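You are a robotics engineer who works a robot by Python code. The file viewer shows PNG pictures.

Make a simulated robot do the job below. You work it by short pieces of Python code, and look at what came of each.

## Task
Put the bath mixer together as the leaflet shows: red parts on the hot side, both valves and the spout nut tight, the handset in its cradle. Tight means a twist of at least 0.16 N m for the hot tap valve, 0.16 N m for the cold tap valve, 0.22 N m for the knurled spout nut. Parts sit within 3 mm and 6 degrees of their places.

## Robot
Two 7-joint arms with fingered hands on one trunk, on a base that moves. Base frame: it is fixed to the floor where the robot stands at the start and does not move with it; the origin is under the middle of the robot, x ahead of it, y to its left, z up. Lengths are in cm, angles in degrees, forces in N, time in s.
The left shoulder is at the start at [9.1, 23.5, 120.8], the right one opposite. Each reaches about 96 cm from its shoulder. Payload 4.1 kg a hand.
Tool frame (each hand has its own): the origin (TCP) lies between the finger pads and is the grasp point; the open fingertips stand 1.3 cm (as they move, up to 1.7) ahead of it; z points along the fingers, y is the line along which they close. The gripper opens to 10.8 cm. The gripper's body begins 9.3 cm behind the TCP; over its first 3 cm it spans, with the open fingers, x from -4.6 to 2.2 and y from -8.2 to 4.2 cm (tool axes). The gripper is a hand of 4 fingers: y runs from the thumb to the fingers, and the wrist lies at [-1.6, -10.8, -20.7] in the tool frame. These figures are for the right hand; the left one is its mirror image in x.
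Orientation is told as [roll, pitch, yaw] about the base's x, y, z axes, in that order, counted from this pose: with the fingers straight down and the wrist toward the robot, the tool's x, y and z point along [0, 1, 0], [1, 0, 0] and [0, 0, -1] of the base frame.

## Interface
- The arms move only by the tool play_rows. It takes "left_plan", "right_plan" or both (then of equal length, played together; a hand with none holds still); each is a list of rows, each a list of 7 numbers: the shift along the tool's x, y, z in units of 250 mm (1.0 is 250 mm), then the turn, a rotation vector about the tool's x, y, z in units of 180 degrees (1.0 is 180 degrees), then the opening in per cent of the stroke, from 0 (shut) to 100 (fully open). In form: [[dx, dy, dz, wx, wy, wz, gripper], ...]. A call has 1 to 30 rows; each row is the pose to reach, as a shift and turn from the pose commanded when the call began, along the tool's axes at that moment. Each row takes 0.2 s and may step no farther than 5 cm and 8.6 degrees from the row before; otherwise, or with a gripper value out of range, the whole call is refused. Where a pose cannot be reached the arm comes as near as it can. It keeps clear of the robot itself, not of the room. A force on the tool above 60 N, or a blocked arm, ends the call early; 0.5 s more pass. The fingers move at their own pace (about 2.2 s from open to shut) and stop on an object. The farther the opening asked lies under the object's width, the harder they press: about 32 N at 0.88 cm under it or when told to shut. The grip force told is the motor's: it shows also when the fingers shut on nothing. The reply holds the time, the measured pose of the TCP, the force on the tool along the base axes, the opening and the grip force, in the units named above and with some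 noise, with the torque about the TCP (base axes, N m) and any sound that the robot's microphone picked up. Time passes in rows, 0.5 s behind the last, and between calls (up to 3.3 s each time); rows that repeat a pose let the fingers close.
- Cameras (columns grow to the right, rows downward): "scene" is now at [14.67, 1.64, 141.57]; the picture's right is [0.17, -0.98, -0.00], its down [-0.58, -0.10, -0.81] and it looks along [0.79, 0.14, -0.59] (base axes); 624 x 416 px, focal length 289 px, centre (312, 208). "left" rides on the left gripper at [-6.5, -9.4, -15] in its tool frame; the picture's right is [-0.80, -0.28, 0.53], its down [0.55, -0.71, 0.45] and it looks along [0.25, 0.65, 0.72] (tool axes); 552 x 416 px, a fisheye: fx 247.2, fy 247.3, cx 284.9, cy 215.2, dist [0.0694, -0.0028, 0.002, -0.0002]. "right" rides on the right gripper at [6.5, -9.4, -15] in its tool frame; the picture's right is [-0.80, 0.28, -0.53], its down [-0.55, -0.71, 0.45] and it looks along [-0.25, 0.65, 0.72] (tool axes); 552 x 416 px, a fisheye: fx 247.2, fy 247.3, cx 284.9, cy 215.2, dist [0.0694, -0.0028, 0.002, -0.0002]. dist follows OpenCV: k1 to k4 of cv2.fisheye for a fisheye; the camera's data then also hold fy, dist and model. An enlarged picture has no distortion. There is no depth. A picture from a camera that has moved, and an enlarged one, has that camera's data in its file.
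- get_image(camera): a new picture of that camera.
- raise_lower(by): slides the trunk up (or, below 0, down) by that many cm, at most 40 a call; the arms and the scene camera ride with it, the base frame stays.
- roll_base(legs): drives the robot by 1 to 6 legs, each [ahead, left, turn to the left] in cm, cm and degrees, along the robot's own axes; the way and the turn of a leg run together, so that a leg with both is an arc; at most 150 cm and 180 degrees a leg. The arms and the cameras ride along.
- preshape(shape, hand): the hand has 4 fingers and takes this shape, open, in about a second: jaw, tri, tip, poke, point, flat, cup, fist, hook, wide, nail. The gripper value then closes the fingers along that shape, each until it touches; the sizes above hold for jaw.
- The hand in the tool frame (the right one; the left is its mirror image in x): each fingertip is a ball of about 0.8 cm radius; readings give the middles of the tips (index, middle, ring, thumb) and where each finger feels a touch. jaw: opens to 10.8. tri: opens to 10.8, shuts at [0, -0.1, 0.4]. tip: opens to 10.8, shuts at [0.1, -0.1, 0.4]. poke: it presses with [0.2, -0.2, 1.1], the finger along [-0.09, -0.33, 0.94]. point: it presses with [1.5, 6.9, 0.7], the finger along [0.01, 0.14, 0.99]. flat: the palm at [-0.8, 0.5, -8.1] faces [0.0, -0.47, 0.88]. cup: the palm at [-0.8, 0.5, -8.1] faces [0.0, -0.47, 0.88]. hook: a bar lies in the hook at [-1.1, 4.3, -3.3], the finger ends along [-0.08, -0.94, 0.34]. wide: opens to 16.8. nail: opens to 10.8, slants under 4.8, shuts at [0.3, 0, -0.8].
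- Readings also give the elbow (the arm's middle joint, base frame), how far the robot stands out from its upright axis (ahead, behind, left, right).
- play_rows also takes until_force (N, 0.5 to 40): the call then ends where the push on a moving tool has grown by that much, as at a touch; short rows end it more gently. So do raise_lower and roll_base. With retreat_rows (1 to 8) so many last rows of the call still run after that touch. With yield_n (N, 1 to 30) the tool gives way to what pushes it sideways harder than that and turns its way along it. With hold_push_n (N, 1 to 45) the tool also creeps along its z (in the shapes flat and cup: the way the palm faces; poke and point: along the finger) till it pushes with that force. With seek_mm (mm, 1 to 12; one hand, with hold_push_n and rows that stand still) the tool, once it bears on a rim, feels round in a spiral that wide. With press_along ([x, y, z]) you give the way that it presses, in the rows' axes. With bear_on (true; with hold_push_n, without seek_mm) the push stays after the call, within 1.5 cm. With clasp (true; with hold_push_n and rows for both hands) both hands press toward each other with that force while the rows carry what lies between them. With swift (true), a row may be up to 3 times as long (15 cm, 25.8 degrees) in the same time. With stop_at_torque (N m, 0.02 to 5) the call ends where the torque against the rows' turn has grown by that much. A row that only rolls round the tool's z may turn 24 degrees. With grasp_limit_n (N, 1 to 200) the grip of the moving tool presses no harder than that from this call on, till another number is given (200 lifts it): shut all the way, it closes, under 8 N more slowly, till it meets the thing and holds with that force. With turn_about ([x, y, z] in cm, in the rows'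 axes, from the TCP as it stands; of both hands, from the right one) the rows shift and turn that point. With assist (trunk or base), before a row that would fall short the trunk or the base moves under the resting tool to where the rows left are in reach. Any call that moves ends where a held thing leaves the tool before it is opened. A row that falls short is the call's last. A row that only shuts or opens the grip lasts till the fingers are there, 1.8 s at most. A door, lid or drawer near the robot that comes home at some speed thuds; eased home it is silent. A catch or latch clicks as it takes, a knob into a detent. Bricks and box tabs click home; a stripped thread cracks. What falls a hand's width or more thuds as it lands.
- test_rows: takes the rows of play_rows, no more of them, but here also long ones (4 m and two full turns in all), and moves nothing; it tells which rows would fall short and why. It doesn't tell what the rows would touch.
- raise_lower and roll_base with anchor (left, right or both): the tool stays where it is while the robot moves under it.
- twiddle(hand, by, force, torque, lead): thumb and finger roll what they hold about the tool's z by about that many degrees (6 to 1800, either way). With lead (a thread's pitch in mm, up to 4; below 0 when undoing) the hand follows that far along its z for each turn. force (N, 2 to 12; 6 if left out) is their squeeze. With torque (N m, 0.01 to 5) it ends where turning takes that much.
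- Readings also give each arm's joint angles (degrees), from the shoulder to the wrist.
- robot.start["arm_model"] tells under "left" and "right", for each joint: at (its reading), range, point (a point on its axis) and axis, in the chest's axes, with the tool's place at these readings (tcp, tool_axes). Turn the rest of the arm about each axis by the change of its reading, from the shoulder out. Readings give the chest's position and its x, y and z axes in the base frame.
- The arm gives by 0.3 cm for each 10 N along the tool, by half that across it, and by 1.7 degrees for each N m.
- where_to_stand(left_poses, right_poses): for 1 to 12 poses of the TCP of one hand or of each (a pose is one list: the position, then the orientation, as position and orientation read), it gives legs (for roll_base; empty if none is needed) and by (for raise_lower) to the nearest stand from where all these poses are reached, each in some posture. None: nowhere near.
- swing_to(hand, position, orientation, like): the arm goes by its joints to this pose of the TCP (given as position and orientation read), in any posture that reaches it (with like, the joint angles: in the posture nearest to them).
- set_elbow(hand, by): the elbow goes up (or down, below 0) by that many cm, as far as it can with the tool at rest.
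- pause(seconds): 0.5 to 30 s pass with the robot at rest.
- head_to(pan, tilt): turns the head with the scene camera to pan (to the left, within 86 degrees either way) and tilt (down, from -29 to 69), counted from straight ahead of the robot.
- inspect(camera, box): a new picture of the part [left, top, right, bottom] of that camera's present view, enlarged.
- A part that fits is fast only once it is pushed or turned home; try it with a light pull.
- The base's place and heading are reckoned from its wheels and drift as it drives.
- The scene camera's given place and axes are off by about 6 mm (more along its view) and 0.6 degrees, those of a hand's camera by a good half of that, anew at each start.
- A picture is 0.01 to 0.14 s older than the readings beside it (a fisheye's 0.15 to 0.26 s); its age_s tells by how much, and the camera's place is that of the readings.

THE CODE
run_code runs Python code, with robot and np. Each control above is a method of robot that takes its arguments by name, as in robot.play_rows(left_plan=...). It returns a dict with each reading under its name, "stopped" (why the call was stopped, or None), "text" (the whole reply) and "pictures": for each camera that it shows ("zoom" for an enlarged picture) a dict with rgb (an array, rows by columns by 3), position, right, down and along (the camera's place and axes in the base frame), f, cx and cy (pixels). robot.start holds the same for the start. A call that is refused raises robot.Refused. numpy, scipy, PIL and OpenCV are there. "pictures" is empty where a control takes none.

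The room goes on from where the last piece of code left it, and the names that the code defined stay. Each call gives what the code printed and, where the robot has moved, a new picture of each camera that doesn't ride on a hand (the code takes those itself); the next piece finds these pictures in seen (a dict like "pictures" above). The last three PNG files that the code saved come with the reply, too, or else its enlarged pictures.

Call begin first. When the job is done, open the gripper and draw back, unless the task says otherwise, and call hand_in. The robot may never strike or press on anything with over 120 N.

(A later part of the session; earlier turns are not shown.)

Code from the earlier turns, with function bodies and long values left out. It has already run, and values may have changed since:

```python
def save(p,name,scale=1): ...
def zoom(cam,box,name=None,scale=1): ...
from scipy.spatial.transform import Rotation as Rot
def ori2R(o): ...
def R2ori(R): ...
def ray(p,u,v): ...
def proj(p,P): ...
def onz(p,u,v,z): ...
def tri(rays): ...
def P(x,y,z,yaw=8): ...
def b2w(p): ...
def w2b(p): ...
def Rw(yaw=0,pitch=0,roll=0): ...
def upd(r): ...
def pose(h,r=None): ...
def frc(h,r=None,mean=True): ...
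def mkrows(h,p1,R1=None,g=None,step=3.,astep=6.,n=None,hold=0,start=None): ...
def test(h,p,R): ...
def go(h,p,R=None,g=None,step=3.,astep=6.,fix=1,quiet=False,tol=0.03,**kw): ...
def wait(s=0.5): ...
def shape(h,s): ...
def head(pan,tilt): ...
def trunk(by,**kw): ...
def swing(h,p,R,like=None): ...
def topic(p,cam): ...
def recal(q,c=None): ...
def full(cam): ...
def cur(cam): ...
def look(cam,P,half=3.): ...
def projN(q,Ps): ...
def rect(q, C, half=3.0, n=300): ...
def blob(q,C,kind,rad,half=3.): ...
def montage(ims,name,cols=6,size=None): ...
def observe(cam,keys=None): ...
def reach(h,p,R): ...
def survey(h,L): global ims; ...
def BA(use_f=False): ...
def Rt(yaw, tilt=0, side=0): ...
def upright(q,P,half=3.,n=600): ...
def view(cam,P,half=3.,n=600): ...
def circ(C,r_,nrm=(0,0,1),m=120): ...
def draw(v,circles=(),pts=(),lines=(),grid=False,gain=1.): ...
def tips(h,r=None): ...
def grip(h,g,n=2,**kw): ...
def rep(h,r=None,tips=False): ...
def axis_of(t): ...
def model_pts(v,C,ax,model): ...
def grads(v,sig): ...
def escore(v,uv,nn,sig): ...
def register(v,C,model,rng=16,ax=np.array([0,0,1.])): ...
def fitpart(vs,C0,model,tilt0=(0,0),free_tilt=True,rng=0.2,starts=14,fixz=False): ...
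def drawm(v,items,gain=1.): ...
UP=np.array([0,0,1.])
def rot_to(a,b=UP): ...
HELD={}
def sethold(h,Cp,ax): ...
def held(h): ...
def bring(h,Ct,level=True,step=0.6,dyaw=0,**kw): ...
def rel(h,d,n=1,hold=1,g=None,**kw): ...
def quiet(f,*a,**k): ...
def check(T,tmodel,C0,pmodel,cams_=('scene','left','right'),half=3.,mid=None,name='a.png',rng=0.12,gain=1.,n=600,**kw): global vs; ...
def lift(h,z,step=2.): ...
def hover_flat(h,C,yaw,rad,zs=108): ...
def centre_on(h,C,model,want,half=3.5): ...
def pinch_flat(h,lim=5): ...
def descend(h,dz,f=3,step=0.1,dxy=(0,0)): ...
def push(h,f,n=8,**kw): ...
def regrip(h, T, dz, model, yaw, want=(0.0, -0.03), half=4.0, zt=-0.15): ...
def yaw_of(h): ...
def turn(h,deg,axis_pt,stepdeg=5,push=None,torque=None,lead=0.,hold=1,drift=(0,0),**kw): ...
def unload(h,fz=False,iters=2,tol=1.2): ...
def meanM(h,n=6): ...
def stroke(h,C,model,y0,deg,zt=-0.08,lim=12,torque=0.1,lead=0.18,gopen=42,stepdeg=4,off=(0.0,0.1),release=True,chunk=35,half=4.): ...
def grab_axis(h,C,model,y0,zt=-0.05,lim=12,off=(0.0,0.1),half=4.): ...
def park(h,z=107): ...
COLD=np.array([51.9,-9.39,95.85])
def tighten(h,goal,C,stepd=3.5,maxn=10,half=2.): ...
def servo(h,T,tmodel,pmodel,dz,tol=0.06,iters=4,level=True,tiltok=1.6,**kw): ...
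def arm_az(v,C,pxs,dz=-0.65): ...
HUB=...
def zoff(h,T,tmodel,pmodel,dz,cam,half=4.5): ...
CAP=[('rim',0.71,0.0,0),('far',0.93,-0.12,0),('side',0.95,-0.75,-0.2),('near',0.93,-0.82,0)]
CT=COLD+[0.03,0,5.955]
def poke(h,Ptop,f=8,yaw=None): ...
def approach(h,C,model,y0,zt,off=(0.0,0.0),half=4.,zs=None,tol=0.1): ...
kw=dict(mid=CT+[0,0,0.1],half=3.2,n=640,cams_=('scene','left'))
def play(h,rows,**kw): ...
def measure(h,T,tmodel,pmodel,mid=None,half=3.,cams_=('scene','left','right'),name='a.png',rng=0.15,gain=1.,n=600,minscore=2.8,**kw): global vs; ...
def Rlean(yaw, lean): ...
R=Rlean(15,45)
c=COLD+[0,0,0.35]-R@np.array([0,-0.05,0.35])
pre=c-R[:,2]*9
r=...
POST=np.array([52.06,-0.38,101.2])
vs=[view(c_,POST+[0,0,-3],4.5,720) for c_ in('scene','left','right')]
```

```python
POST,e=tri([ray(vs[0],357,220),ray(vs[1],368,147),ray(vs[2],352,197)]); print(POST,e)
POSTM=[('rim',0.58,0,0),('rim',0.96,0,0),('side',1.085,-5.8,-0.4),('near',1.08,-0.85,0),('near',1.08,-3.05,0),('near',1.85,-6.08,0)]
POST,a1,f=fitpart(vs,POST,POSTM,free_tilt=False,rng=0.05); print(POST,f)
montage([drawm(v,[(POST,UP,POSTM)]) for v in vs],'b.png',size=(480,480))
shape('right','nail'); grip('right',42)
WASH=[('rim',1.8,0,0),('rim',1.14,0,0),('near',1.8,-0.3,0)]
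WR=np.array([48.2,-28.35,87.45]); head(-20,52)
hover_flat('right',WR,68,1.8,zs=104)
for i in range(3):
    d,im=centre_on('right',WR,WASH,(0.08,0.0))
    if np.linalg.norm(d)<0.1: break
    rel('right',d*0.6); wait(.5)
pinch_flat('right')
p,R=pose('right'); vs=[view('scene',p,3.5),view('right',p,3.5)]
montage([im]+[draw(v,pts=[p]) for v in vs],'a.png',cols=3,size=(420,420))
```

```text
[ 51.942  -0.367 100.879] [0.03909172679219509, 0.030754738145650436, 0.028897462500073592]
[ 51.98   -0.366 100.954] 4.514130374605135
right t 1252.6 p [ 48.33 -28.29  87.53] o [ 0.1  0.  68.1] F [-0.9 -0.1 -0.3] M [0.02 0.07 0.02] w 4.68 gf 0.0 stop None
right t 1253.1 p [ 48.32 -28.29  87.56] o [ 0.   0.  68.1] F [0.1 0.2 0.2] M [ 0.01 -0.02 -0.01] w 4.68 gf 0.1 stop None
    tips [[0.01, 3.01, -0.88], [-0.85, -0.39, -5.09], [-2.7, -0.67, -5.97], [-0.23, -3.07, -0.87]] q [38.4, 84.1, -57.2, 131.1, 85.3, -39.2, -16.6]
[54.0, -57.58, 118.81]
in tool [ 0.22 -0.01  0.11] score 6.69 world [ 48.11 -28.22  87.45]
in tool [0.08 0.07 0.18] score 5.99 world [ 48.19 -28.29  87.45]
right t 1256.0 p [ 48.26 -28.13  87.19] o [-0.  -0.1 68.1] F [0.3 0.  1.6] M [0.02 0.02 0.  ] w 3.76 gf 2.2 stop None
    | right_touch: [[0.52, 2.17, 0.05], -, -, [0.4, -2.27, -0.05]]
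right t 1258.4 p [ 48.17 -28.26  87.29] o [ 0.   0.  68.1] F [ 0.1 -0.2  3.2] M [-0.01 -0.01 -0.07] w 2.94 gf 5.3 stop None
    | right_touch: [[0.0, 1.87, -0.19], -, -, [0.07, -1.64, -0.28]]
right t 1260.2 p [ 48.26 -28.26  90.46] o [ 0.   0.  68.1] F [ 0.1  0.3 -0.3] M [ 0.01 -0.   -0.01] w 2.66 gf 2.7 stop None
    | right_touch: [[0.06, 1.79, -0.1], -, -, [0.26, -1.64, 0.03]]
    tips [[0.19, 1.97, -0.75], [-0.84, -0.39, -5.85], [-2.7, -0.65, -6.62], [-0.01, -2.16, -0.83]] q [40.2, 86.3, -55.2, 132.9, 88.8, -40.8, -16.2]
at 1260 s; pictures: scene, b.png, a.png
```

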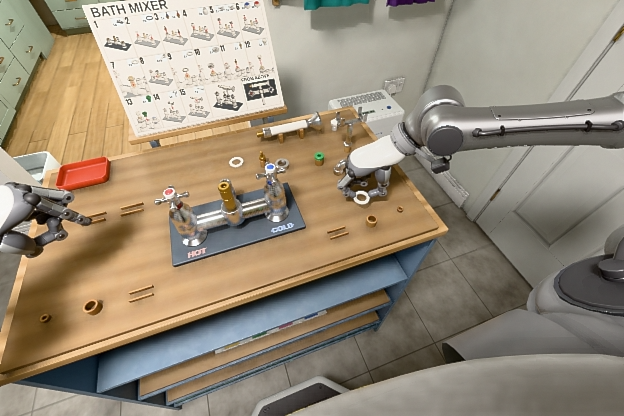

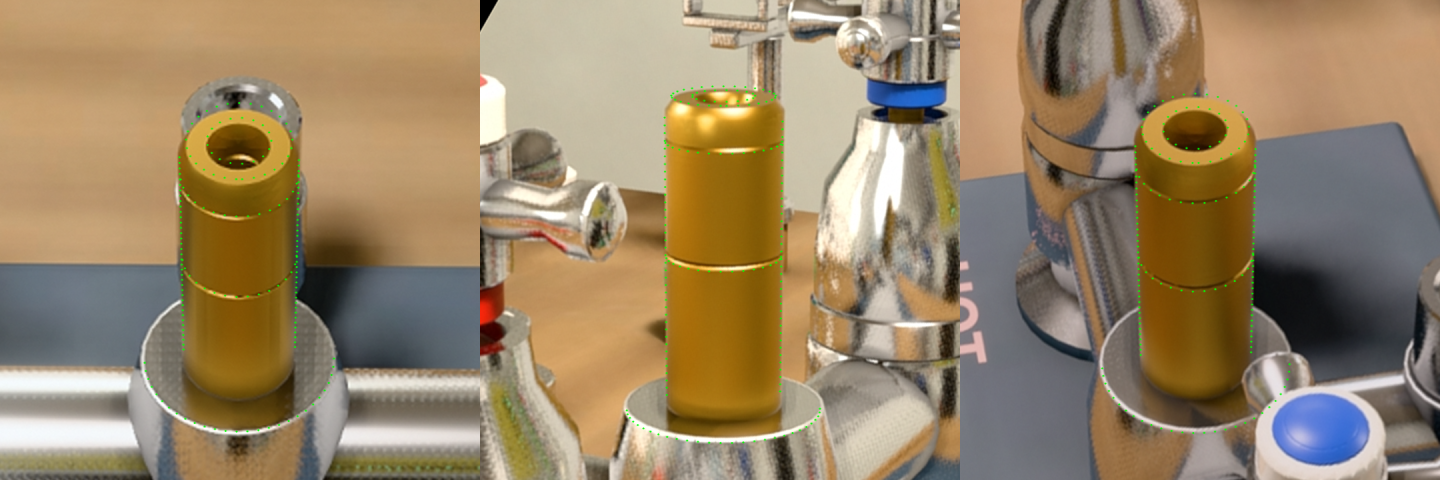

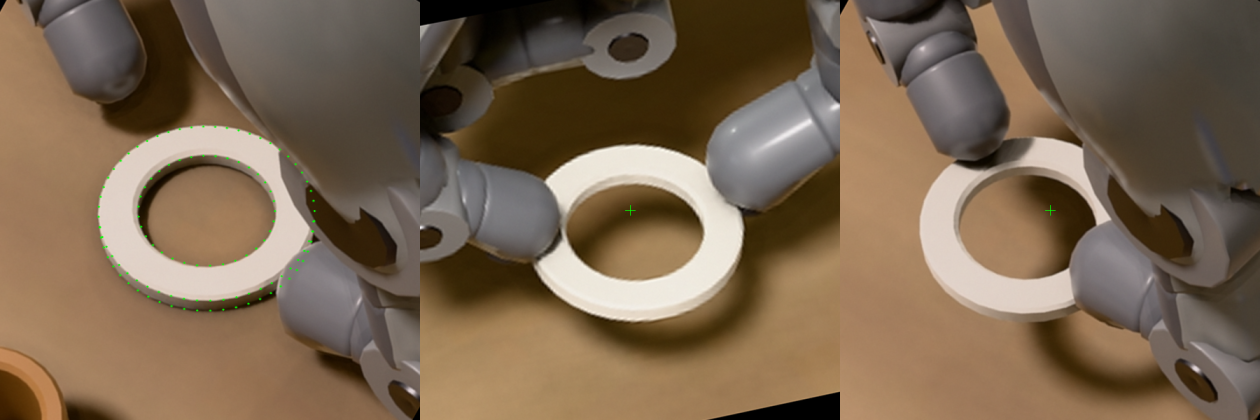

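```python
POST=np.array([51.97,-0.37,100.92])
Cp=pose('right')[0]+pose('right')[1]@np.array([0.35,0,0]); C1,a1,f=fitpart(vs,Cp,WASH,rng=0.2); print(C1-Cp,np.degrees(a1[:2]),f); sethold('right',C1,a1); print(HELD['right'])
p,R=pose('right'); go('right',[p[0]+2,p[1],107],R,step=1.5,fix=0,quiet=True)
go('right',[POST[0],POST[1],107],Rw(58),step=2,astep=4,fix=0,quiet=True)
bring('right',POST+[0,0,1.5]); head(0,46); wait(.5)
kw=dict(mid=POST+[0,0,-0.3],half=3.5,n=640)
_=measure('right',POST,POSTM,WASH,rng=0.25,**kw); rep('right',tips=True)
```

```text
[-0.068  0.033  0.056] [-0.474  0.295] 5.124011038453436
(array([ 0.426,  0.006, -0.056]), array([ 0.01 ,  0.002, -1.   ]))
right t 1268.9 p [ 52.42  -0.49 102.38] o [ 0.2 -0.4 57.8] F [-1.3  0.4  0.4] M [-0.02  0.02 -0.01] w 2.6 gf 3.6 stop None
    | right_touch: [[-0.05, 1.81, 0.02], -, -, [0.03, -1.69, -0.04]]
reg [((-1.2, 4.1), 3.97), ((0.9, 0.3), 3.81), ((-8.0, 5.2), 4.16)] pred [0.1  0.1  1.54] meas [ 0.207 -0.08   1.598] tilt [-0.9  0.2] score 4.46
right t 1270.6 p [ 52.43  -0.5  102.4 ] o [ 0.2 -0.4 57.8] F [-0.4  0.1  0.4] M [-0.   -0.02 -0.02] w 2.6 gf 3.4 stop None
    | right_touch: [[0.01, 1.84, 0.05], -, -, [0.03, -1.7, -0.11]]
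    tips [[0.19, 1.97, -0.75], [-0.89, -0.46, -5.92], [-2.66, -0.58, -6.67], [-0.04, -2.24, -0.86]] q [70.0, 49.6, -61.6, 132.6, 63.6, -67.3, 40.7]
at 1271 s; pictures: scene, a.png
```

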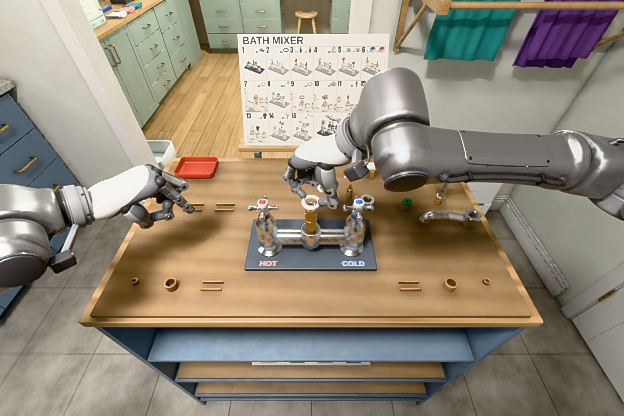

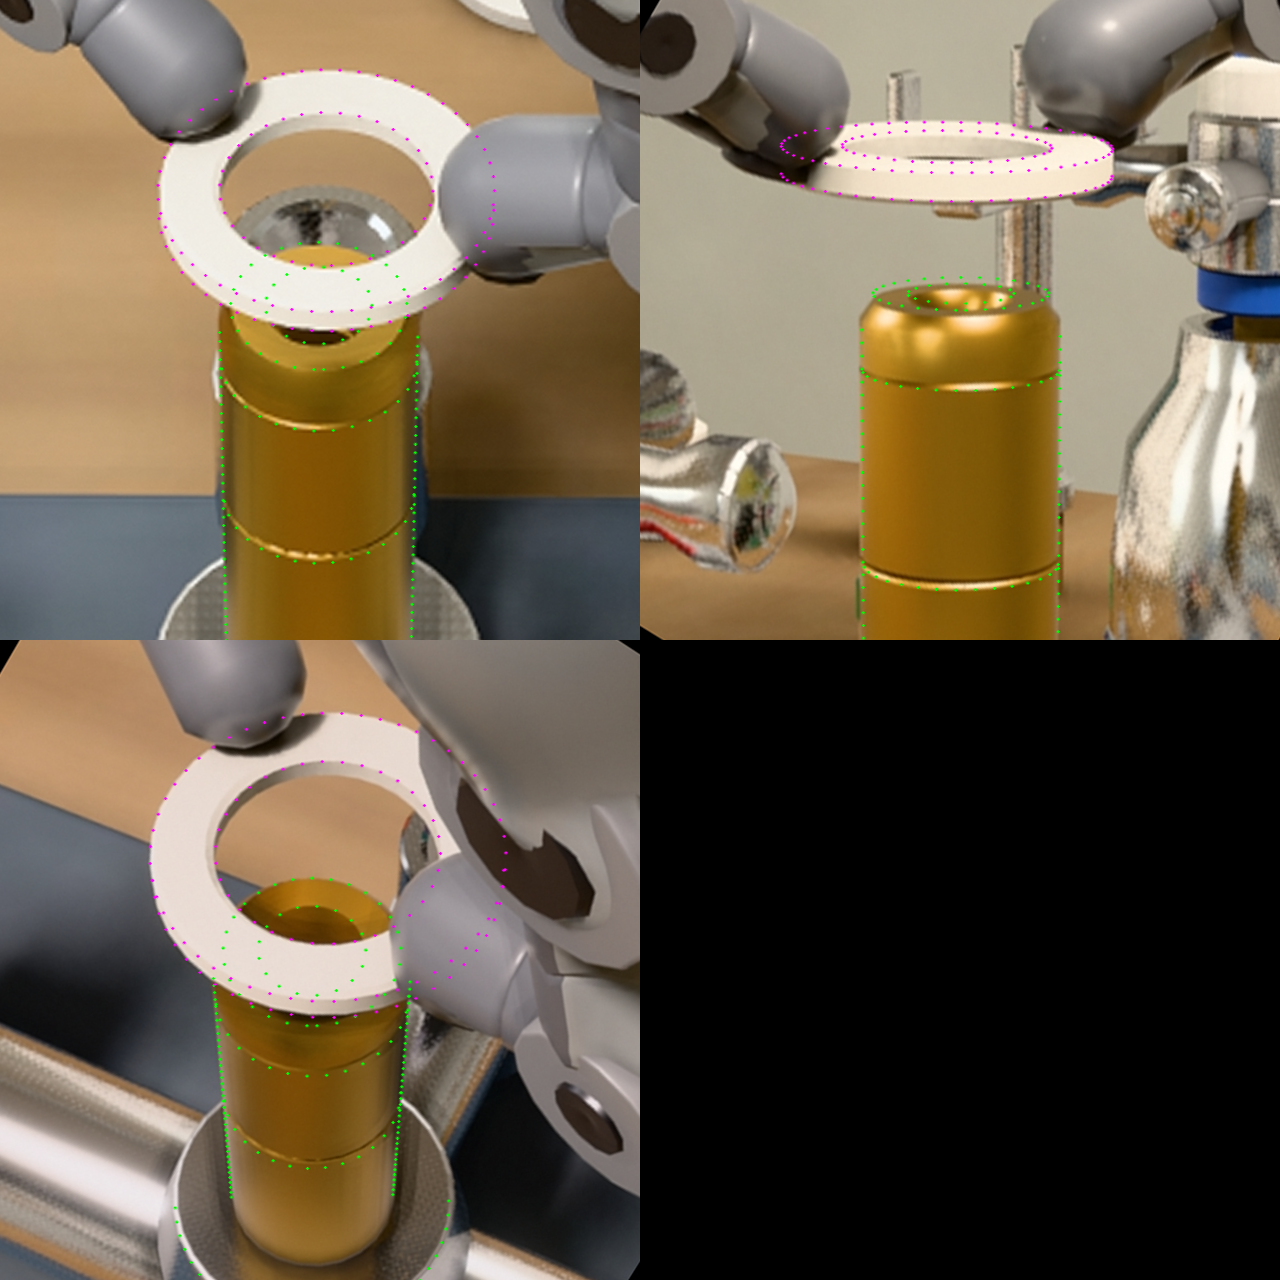

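```python
ok=servo('right',POST,POSTM,WASH,0.5,tol=0.05,tiltok=2.5,iters=6,**kw); print(ok)
if ok:
    d=POST-held('right')[0]; descend('right',1.2,f=2,step=0.08,dxy=d[:2]*0.5)
    _=measure('right',POST,POSTM,WASH,starts=6,**kw)
```

```text
reg [((-0.6, 3.6), 3.54), ((-2.0, 0.3), 3.52), ((-7.7, 10.4), 3.72)] pred [-0.07 -0.01  0.41] meas [-0.049 -0.028  0.466] tilt [-1.1  0.2] score 4.81
reg [((-0.8, 3.6), 3.54), ((1.0, 0.6), 3.68), ((-7.2, 11.4), 3.71)] pred [-0.05 -0.04  0.48] meas [-0.04  -0.028  0.471] tilt [-1.1  0.1] score 4.77
True
right t 1276.5 p [ 52.32  -0.58 100.09] o [ 0.2 -0.4 57.8] F [-0.6 -0.3  0.2] M [0.   0.01 0.01] w 2.6 gf 3.7 stop None
    | right_touch: [[0.04, 1.76, -0.03], -, -, [-0.04, -1.7, -0.12]]
right t 1277.1 p [ 52.32  -0.58 100.09] o [ 0.2 -0.4 57.8] F [-0.3 -0.1  0. ] M [-0.02  0.01 -0.04] w 2.6 gf 4.0 stop None
    | right_touch: [[-0.04, 1.77, 0.01], -, -, [-0.03, -1.73, -0.15]]
reg [((-1.2, 6.3), 3.76), ((-1.6, 6.5), 3.38), ((-1.2, -0.2), 3.92)] pred [ 0.13 -0.17 -0.66] meas [ 0.018 -0.072 -0.627] tilt [-0.7 -0.2] score 4.55
at 1277 s; pictures: scene, a.png
```

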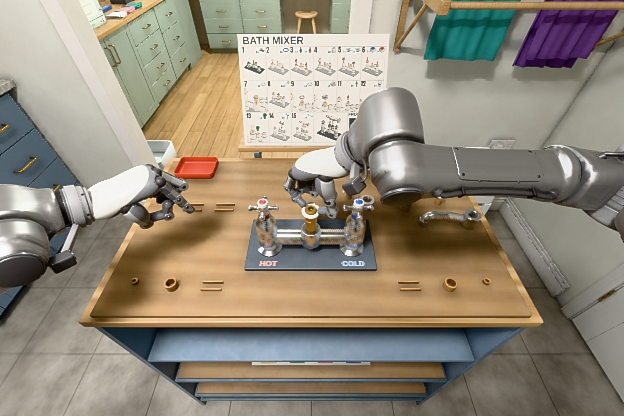

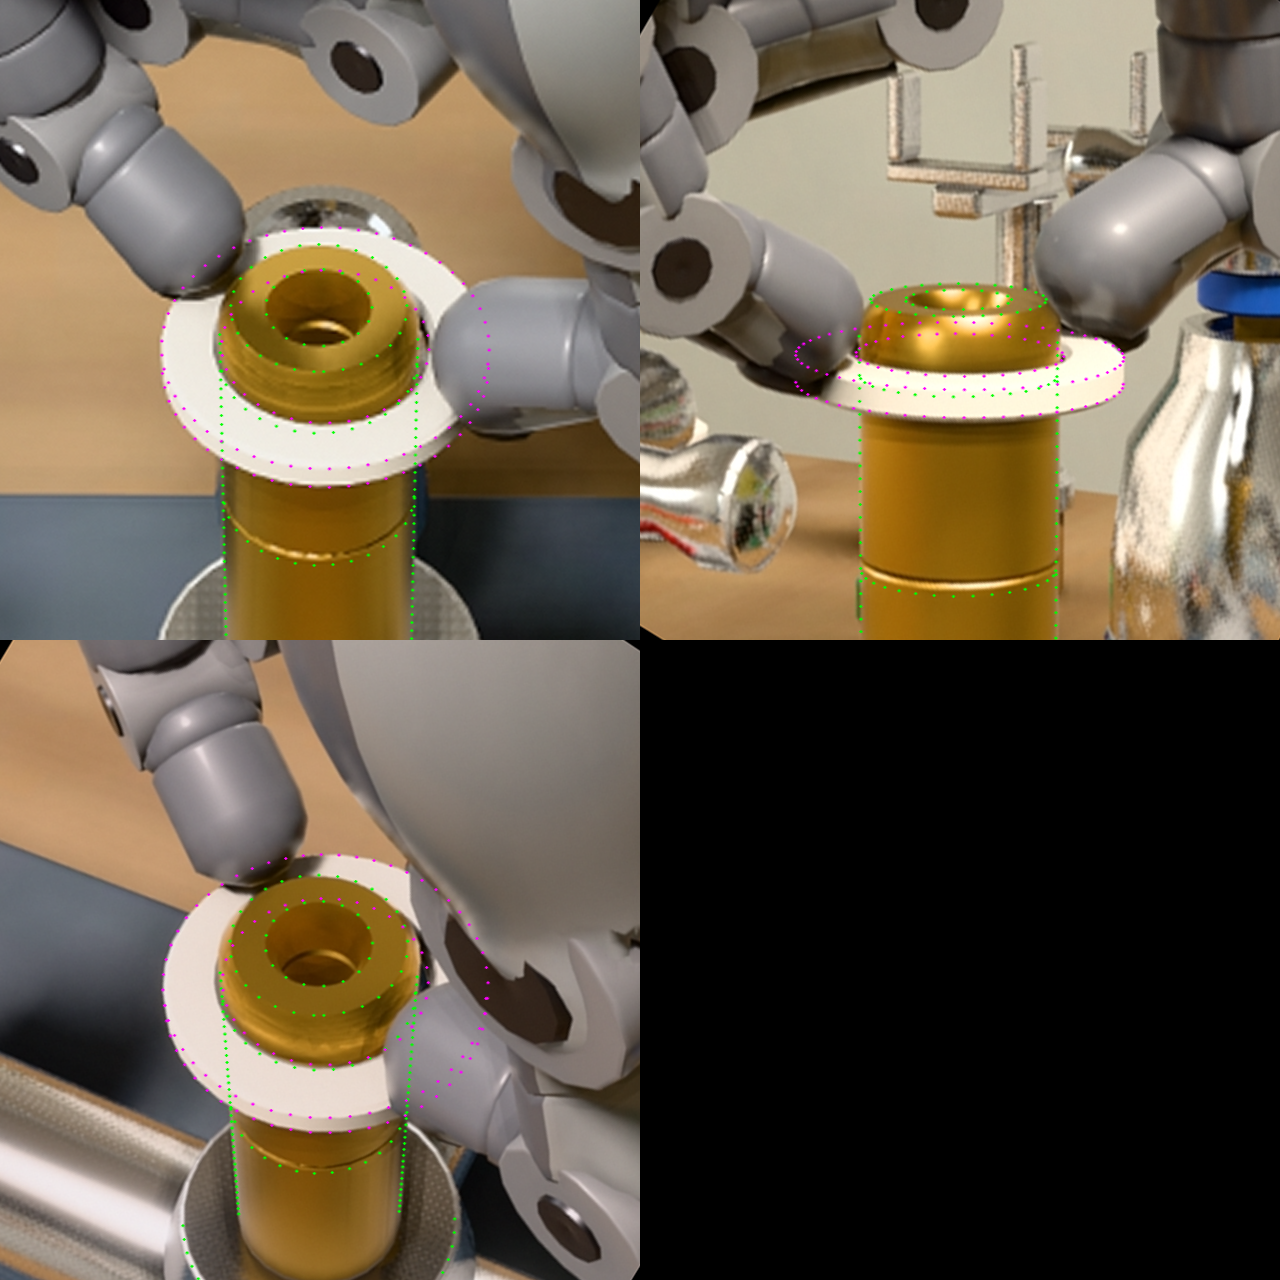

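```python
descend('right',1.6,f=2,step=0.12,dxy=(0,0.04))
play('right',[[0,0,0,0,0,0,g] for g in(28,33,38,42)]); wait(1); rep('right')
lift('right',108); wait(.5)
_=check(POST,POSTM[:5],POST+[0,0,-5.78],WASH,cams_=('scene','left'),mid=POST+[0,0,-4],half=4.5,n=640)
```

```text
right t 1280.2 p [52.2  -0.57 98.35] o [ 0.2 -0.4 57.8] F [-0.7  0.   0.5] M [0.03 0.01 0.  ] w 2.6 gf 3.7 stop None
    | right_touch: [[-0.07, 1.87, -0.02], -, -, [0.07, -1.68, -0.11]]
right t 1280.8 p [52.21 -0.56 98.36] o [ 0.2 -0.4 57.8] F [ 0.1  0.1 -0.2] M [-0.01  0.01 -0.01] w 2.6 gf 4.2 stop None
    | right_touch: [[0.05, 1.81, 0.0], -, -, [0.08, -1.71, -0.1]]
right t 1283.8 p [52.21 -0.56 98.36] o [ 0.2 -0.4 57.8] F [ 0.1 -0.5 -0.2] M [-0.01 -0.01  0.  ] w 4.45 gf 0.2 stop None
reg [(array([-0.9,  3.9]), np.float64(5.46)), (array([0.7, 0.8]), np.float64(4.57))]
meas [ 0.036 -0.003 -5.625] tilt deg [-0.3  0.5] score 5.37
at 1286 s; pictures: scene, a.png
```

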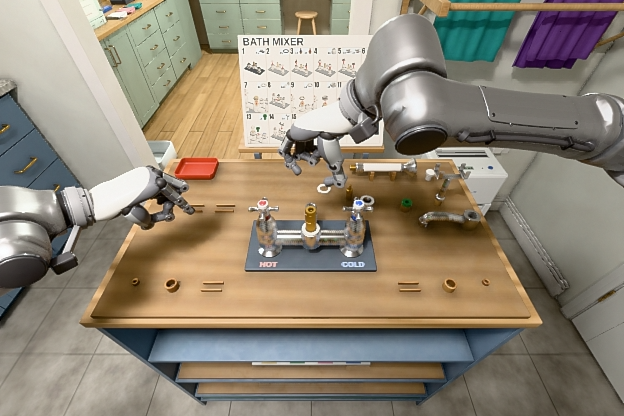

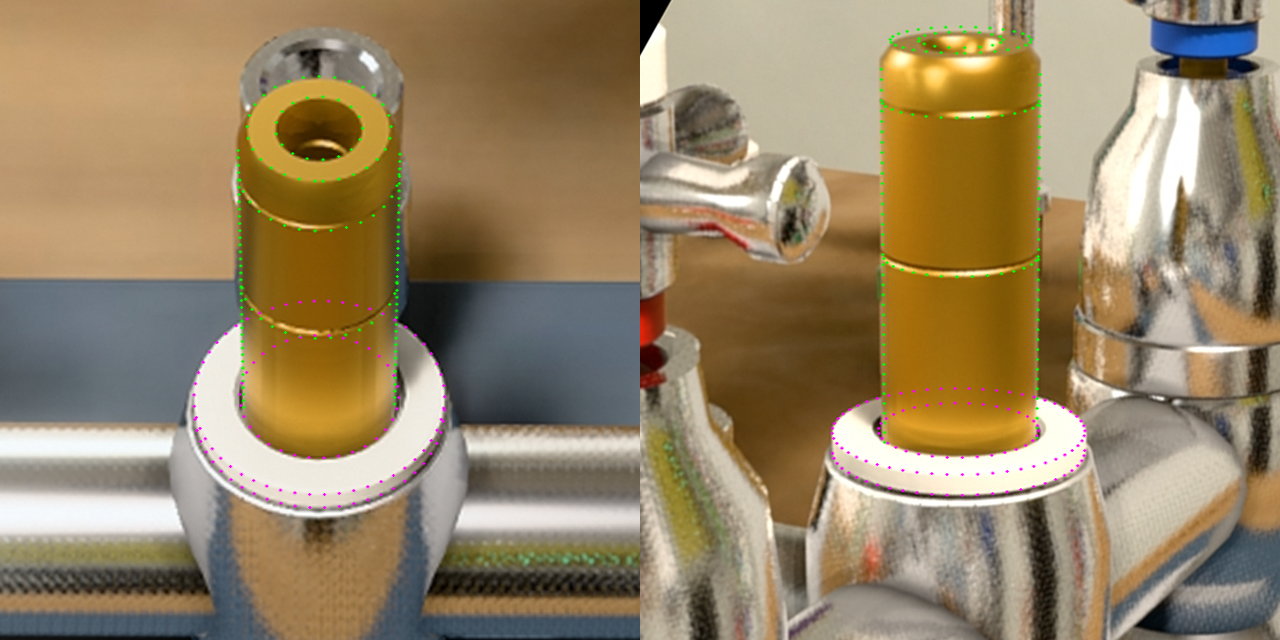

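```python
go('right',[60,-22,110],Rw(40),fix=0,quiet=True); go('right',[66,-24,109],Rw(20),fix=0); head(-25,46); wait(.5)
SP=np.array([58.5,-32,89.5])
vs=[view(c_,SP,8,800) for c_ in('scene','right','left')]
montage([draw(v,pts=[SP]) for v in vs if v is not None],'a.png',cols=2,size=(700,700))
```

```text
right t 1289.1 p [ 66.29 -23.87 109.13] o [ 0.  -0.3 20. ] F [-0.4 -0.6  0.4] M [ 0.02 -0.    0.  ] w 4.48 gf 0.1 stop None
at 1291 s; pictures: scene, a.png
```

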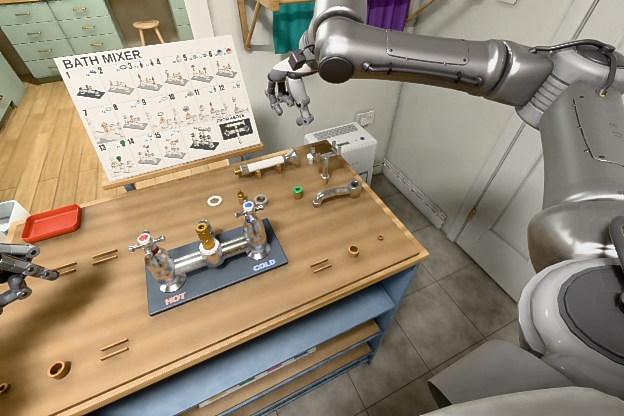

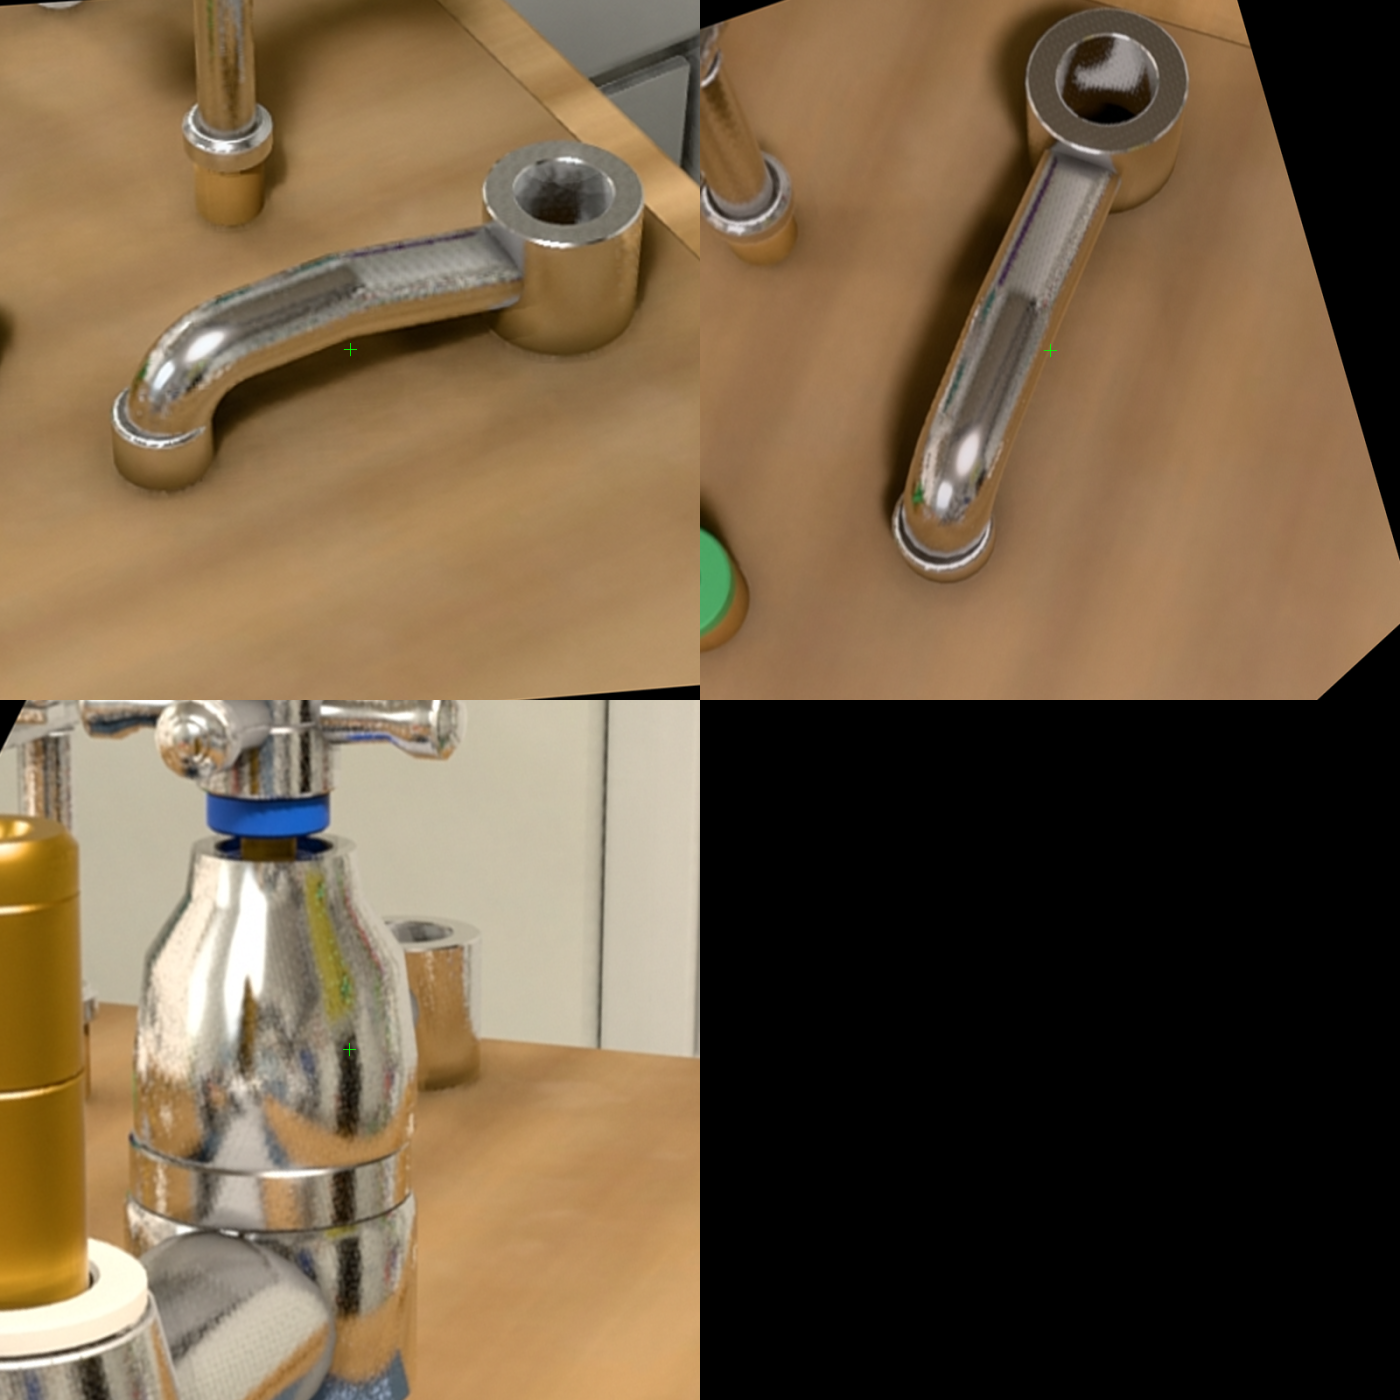

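```python
k=1/0.875
HUBS,e=tri([ray(vs[0],563*k,192*k),ray(vs[1],408*k,80*k)]); print(HUBS,e)
OUT,e=tri([ray(vs[0],163*k,418*k),ray(vs[1],243*k,522*k)]); print(OUT,e)
print('kink',tri([ray(vs[0],355*k,272*k),ray(vs[1],320*k,297*k)]),'root',tri([ray(vs[0],505*k,245*k),ray(vs[1],385*k,165*k)]))
d=OUT-HUBS; print('az',np.degrees(np.arctan2(d[1],d[0])),np.hypot(*d[:2]))
SPH=[('rim',1.17,0,0),('rim',1.8,-0.03,0),('side',1.83,-3.5,-0.3),('near',1.82,-3.7,0)]
HUBS,a1,f=fitpart(vs[:2],HUBS,SPH[:2],free_tilt=False,rng=0.1); print(HUBS,f)
vv=[view(c_,HUBS-[0,0,1.5],4) for c_ in('scene','right')]
montage([drawm(v,[(HUBS,UP,SPH)]) for v in vv if v is not None],'a.png')
```

```text
[ 59.089 -38.232  90.963] [0.008386748845409596, 0.008386748845416256]
[ 59.605 -27.654  88.631] [0.03357156477789719, 0.03357156477790579]
kink (array([ 59.338, -32.587,  90.93 ]), [0.07267924813552197, 0.07267924813551273]) root (array([ 59.031, -36.495,  90.106]), [0.1033448920580013, 0.10334489205800035])
az 87.20666192323188 10.59087782079484
[ 59.117 -38.259  91.005] 5.198410765829882
at 1291 s; pictures: a.png
```

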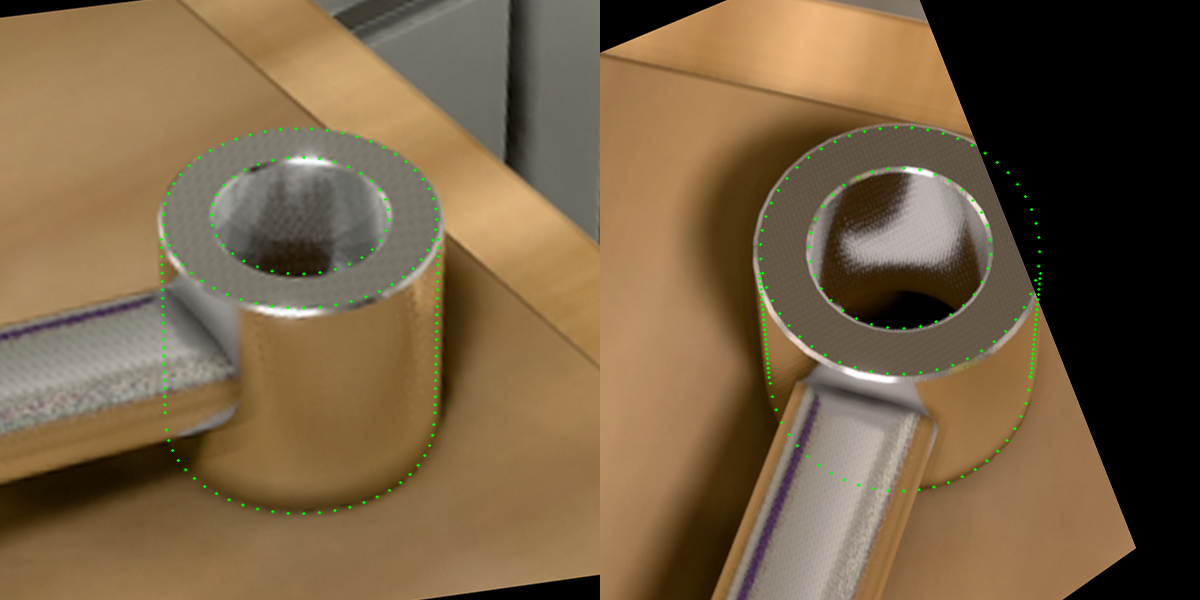

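```python
go('right',[70,-26,112],Rw(10),fix=0,quiet=True); go('right',[62,-36,114],Rw(10),fix=0); wait(.5)
CRD=np.array([66.5,-33.5,95])
vc=[view(c_,CRD,8,800) for c_ in('scene','right')]
montage([draw(v,pts=[CRD]) for v in vc if v is not None],'a.png',cols=2)
```

```text
right t 1293.7 p [ 62.   -36.16 113.98] o [ 0.  0. 10.] F [0.3 0.1 0. ] M [ 0.03  0.01 -0.04] w 4.48 gf 0.0 stop None
at 1294 s; pictures: scene, a.png
```

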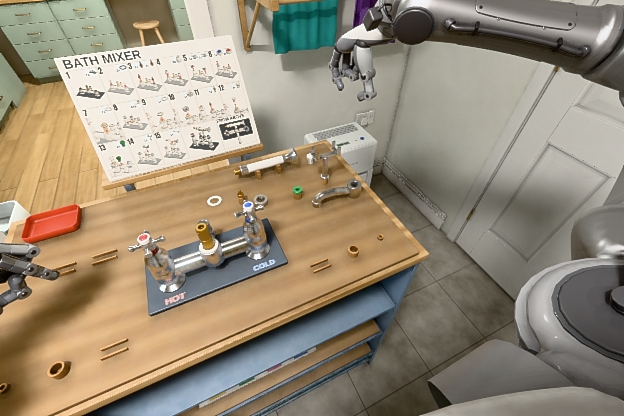

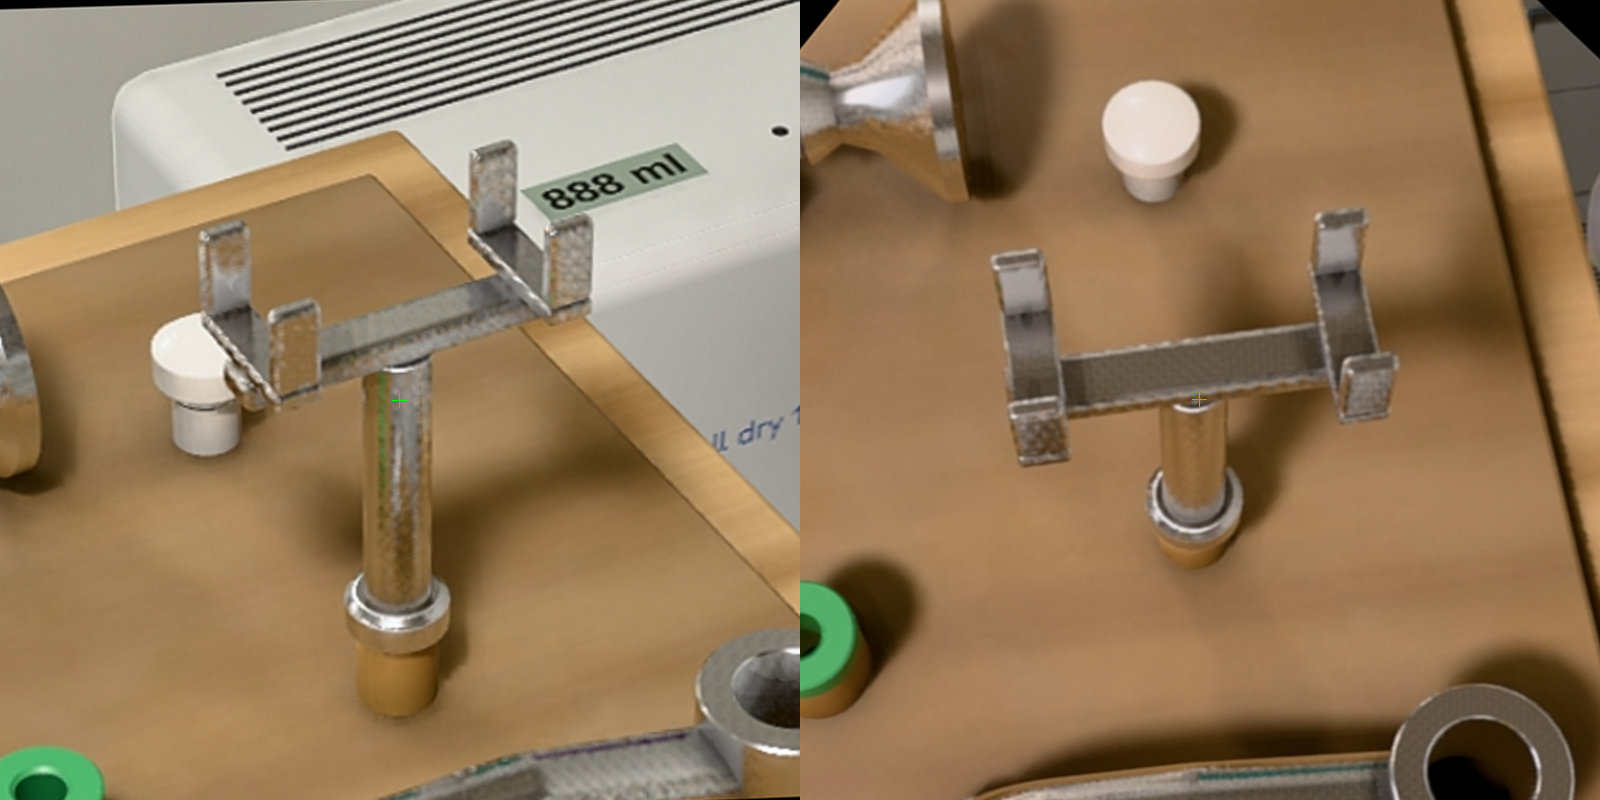

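```python
Q={}
for n_,a,b in[('LB',(224,227),(216,256)),('LF',(294,304),(235,403)),('RB',(493,145),(541,213)),('RF',(569,219),(570,360)),('collar',(397,604),(395,500)),('knob',(200,346),(352,122)),('barL',(322,348),(262,382)),('barR',(500,292),(520,348))]:
    Q[n_],e=tri([ray(vc[0],*a),ray(vc[1],*b)]); print(n_,Q[n_].round(2),np.round(e,2))
```

```text
LB [ 67.88 -30.38  99.39] [0.02 0.02]
LF [ 64.95 -30.37  99.4 ] [0.01 0.01]
RB [ 67.83 -36.33  99.42] [0.02 0.02]
RF [ 64.83 -36.29  99.44] [0.02 0.02]
collar [ 66.34 -33.36  89.84] [0.01 0.01]
knob [ 76.3  -33.82  89.93] [0.05 0.05]
barL [ 65.83 -31.09  97.69] [0.32 0.32]
barR [ 66.4  -35.78  96.9 ] [0.04 0.04]
at 1294 s; pictures: none, as the robot has not moved
```

```python
HUBS=np.array([59.1,-38.25,90.98]); u=np.array([np.cos(np.radians(87.2)),np.sin(np.radians(87.2)),0])
shape('right','tri'); grip('right',32)
R=Rt(-2.8,11); ball=HUBS+u*3.7; ball[2]=89.62; c=ball-R@np.array([0,-0.05,0.37]); print(c)
print(reach('right',c,R))
go('right',c+[-3,0,16],R,fix=0,quiet=True); go('right',c+[-2,0,6],R,step=1.5,fix=1,tol=0.1,until_force=3)
r=go('right',c+[0,0,3],R,step=0.6,fix=1,tol=0.1,until_force=2.5); wait(.5)
T=tips('right')
vs=[view(c_,ball+[2,0,4],8,700) for c_ in('scene','left')]+[view('right',ball+[0,0,1],5,700)]
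montage([draw(v,pts=[ball]) for v in vs if v is not None],'a.png',cols=2); rep('right',tips=True)
```

```text
[ 59.259 -34.553  89.993]
True
right t 1304.6 p [ 57.19 -34.64  96.09] o [  0.1 -10.5  -2.5] F [ 0.2 -0.1 -1.1] M [ 0.    0.01 -0.02] w 3.29 gf 0.1 stop None
right t 1307.3 p [ 59.22 -34.6   93.15] o [ -0.1 -11.   -2.9] F [-0.2  0.3  0.2] M [ 0.01  0.02 -0.02] w 3.29 gf 0.0 stop None
right t 1307.8 p [ 59.21 -34.62  93.15] o [ -0.2 -11.   -2.9] F [ 0.  -0.1 -0.4] M [ 0.01  0.01 -0.06] w 3.29 gf 0.0 stop None
    tips [[0.83, 2.48, 0.47], [-1.01, 2.46, 0.38], [-2.68, -0.68, -6.1], [-0.25, -2.54, 0.3]] q [38.0, 81.6, -60.4, 130.2, 20.9, -58.8, 83.4]
at 1308 s; pictures: scene, a.png
```

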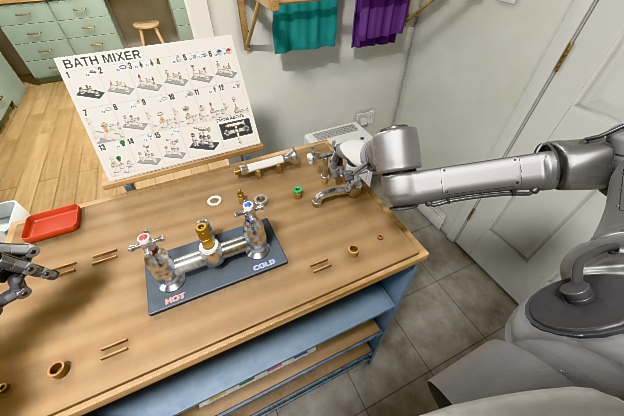

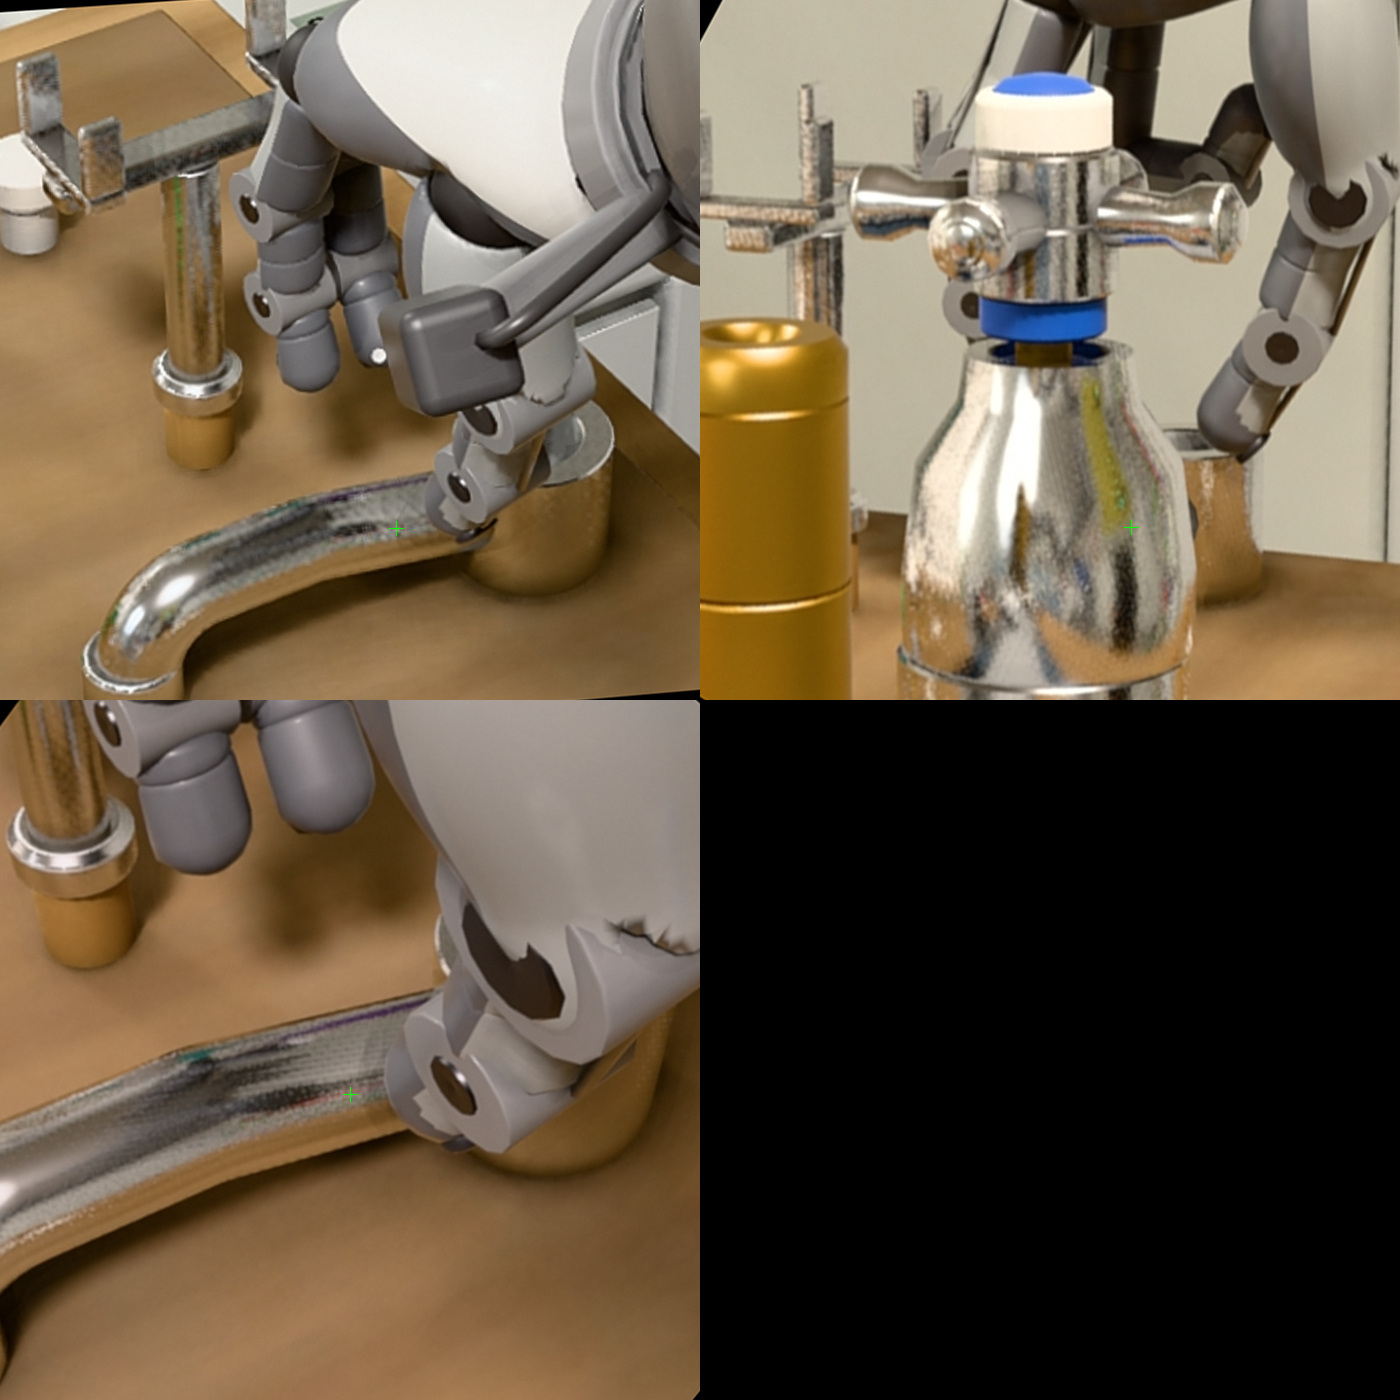

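```python
r=go('right',c,R,step=0.5,fix=0,until_force=2.5)
if not r.get('stopped'):
    grip('right',0,n=12,grasp_limit_n=6); rep('right',tips=True)
    grip('right',0,n=8,grasp_limit_n=16); wait(.6); rep('right',tips=True); sethold('right',HUBS,UP); p,R_=pose('right'); OUTT=R_.T@(OUT-p)
    rel('right',[-0.5,0,2.2],n=8,until_force=8); wait(1); rep('right',tips=True)
    Cp,ax=held('right')
    vs=[view(c_,Cp+u*5-[0,0,1.5],8,700) for c_ in('scene','right')]
    p,R_=pose('right'); montage([draw(v,circles=[(Cp,1.85),(Cp-[0,0,3.85],1.85),(p+R_@OUTT,1.12)]) for v in vs],'a.png')
```

```text
right t 1309.6 p [ 59.29 -34.53  90.09] o [ -0.2 -11.   -2.9] F [ 0.8 -0.1 -0.1] M [0.   0.01 0.02] w 3.29 gf 0.1 stop None
right t 1313.2 p [ 59.23 -34.59  90.04] o [ -0.2 -11.   -2.9] F [0.1 0.4 0.5] M [0.01 0.01 0.03] w 1.31 gf 6.0 stop None
    | right_touch: [[1.0, 0.65, 0.47], [-0.89, 0.66, 0.28], -, [0.07, -0.91, 0.39]]
    tips [[0.99, 1.24, 0.46], [-0.9, 1.34, 0.41], [-2.67, -0.56, -7.07], [-0.01, -1.61, 0.33]] q [34.9, 78.8, -61.0, 127.6, 16.3, -57.6, 84.2]
right t 1315.9 p [ 59.22 -34.59  90.06] o [ -0.2 -10.9  -2.9] F [0.2 0.3 0.3] M [0.01 0.04 0.04] w 1.08 gf 16.1 stop None
    | right_touch: [[0.92, 0.71, 0.25], [-0.98, 0.68, 0.33], -, [-0.03, -0.92, 0.41]]
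    tips [[0.96, 1.23, 0.42], [-1.04, 1.19, 0.41], [-2.67, -0.56, -7.07], [-0.06, -1.5, 0.31]] q [34.9, 78.8, -61.0, 127.6, 16.4, -57.6, 84.1]
right t 1319.2 p [ 59.03 -34.61  92.1 ] o [ -0.2 -10.9  -2.9] F [ 0.1 -0.1 -1.9] M [0.02 0.01 0.01] w 1.0 gf 16.0 stop None
    | right_touch: [[0.84, 0.71, 0.43], [-0.86, 0.66, 0.3], -, [-0.01, -0.94, 0.38]]
    tips [[0.96, 1.23, 0.42], [-0.96, 1.2, 0.43], [-2.67, -0.56, -7.07], [-0.06, -1.5, 0.31]] q [36.1, 80.9, -59.9, 130.2, 19.1, -58.8, 83.7]
at 1319 s; pictures: scene, a.png
```

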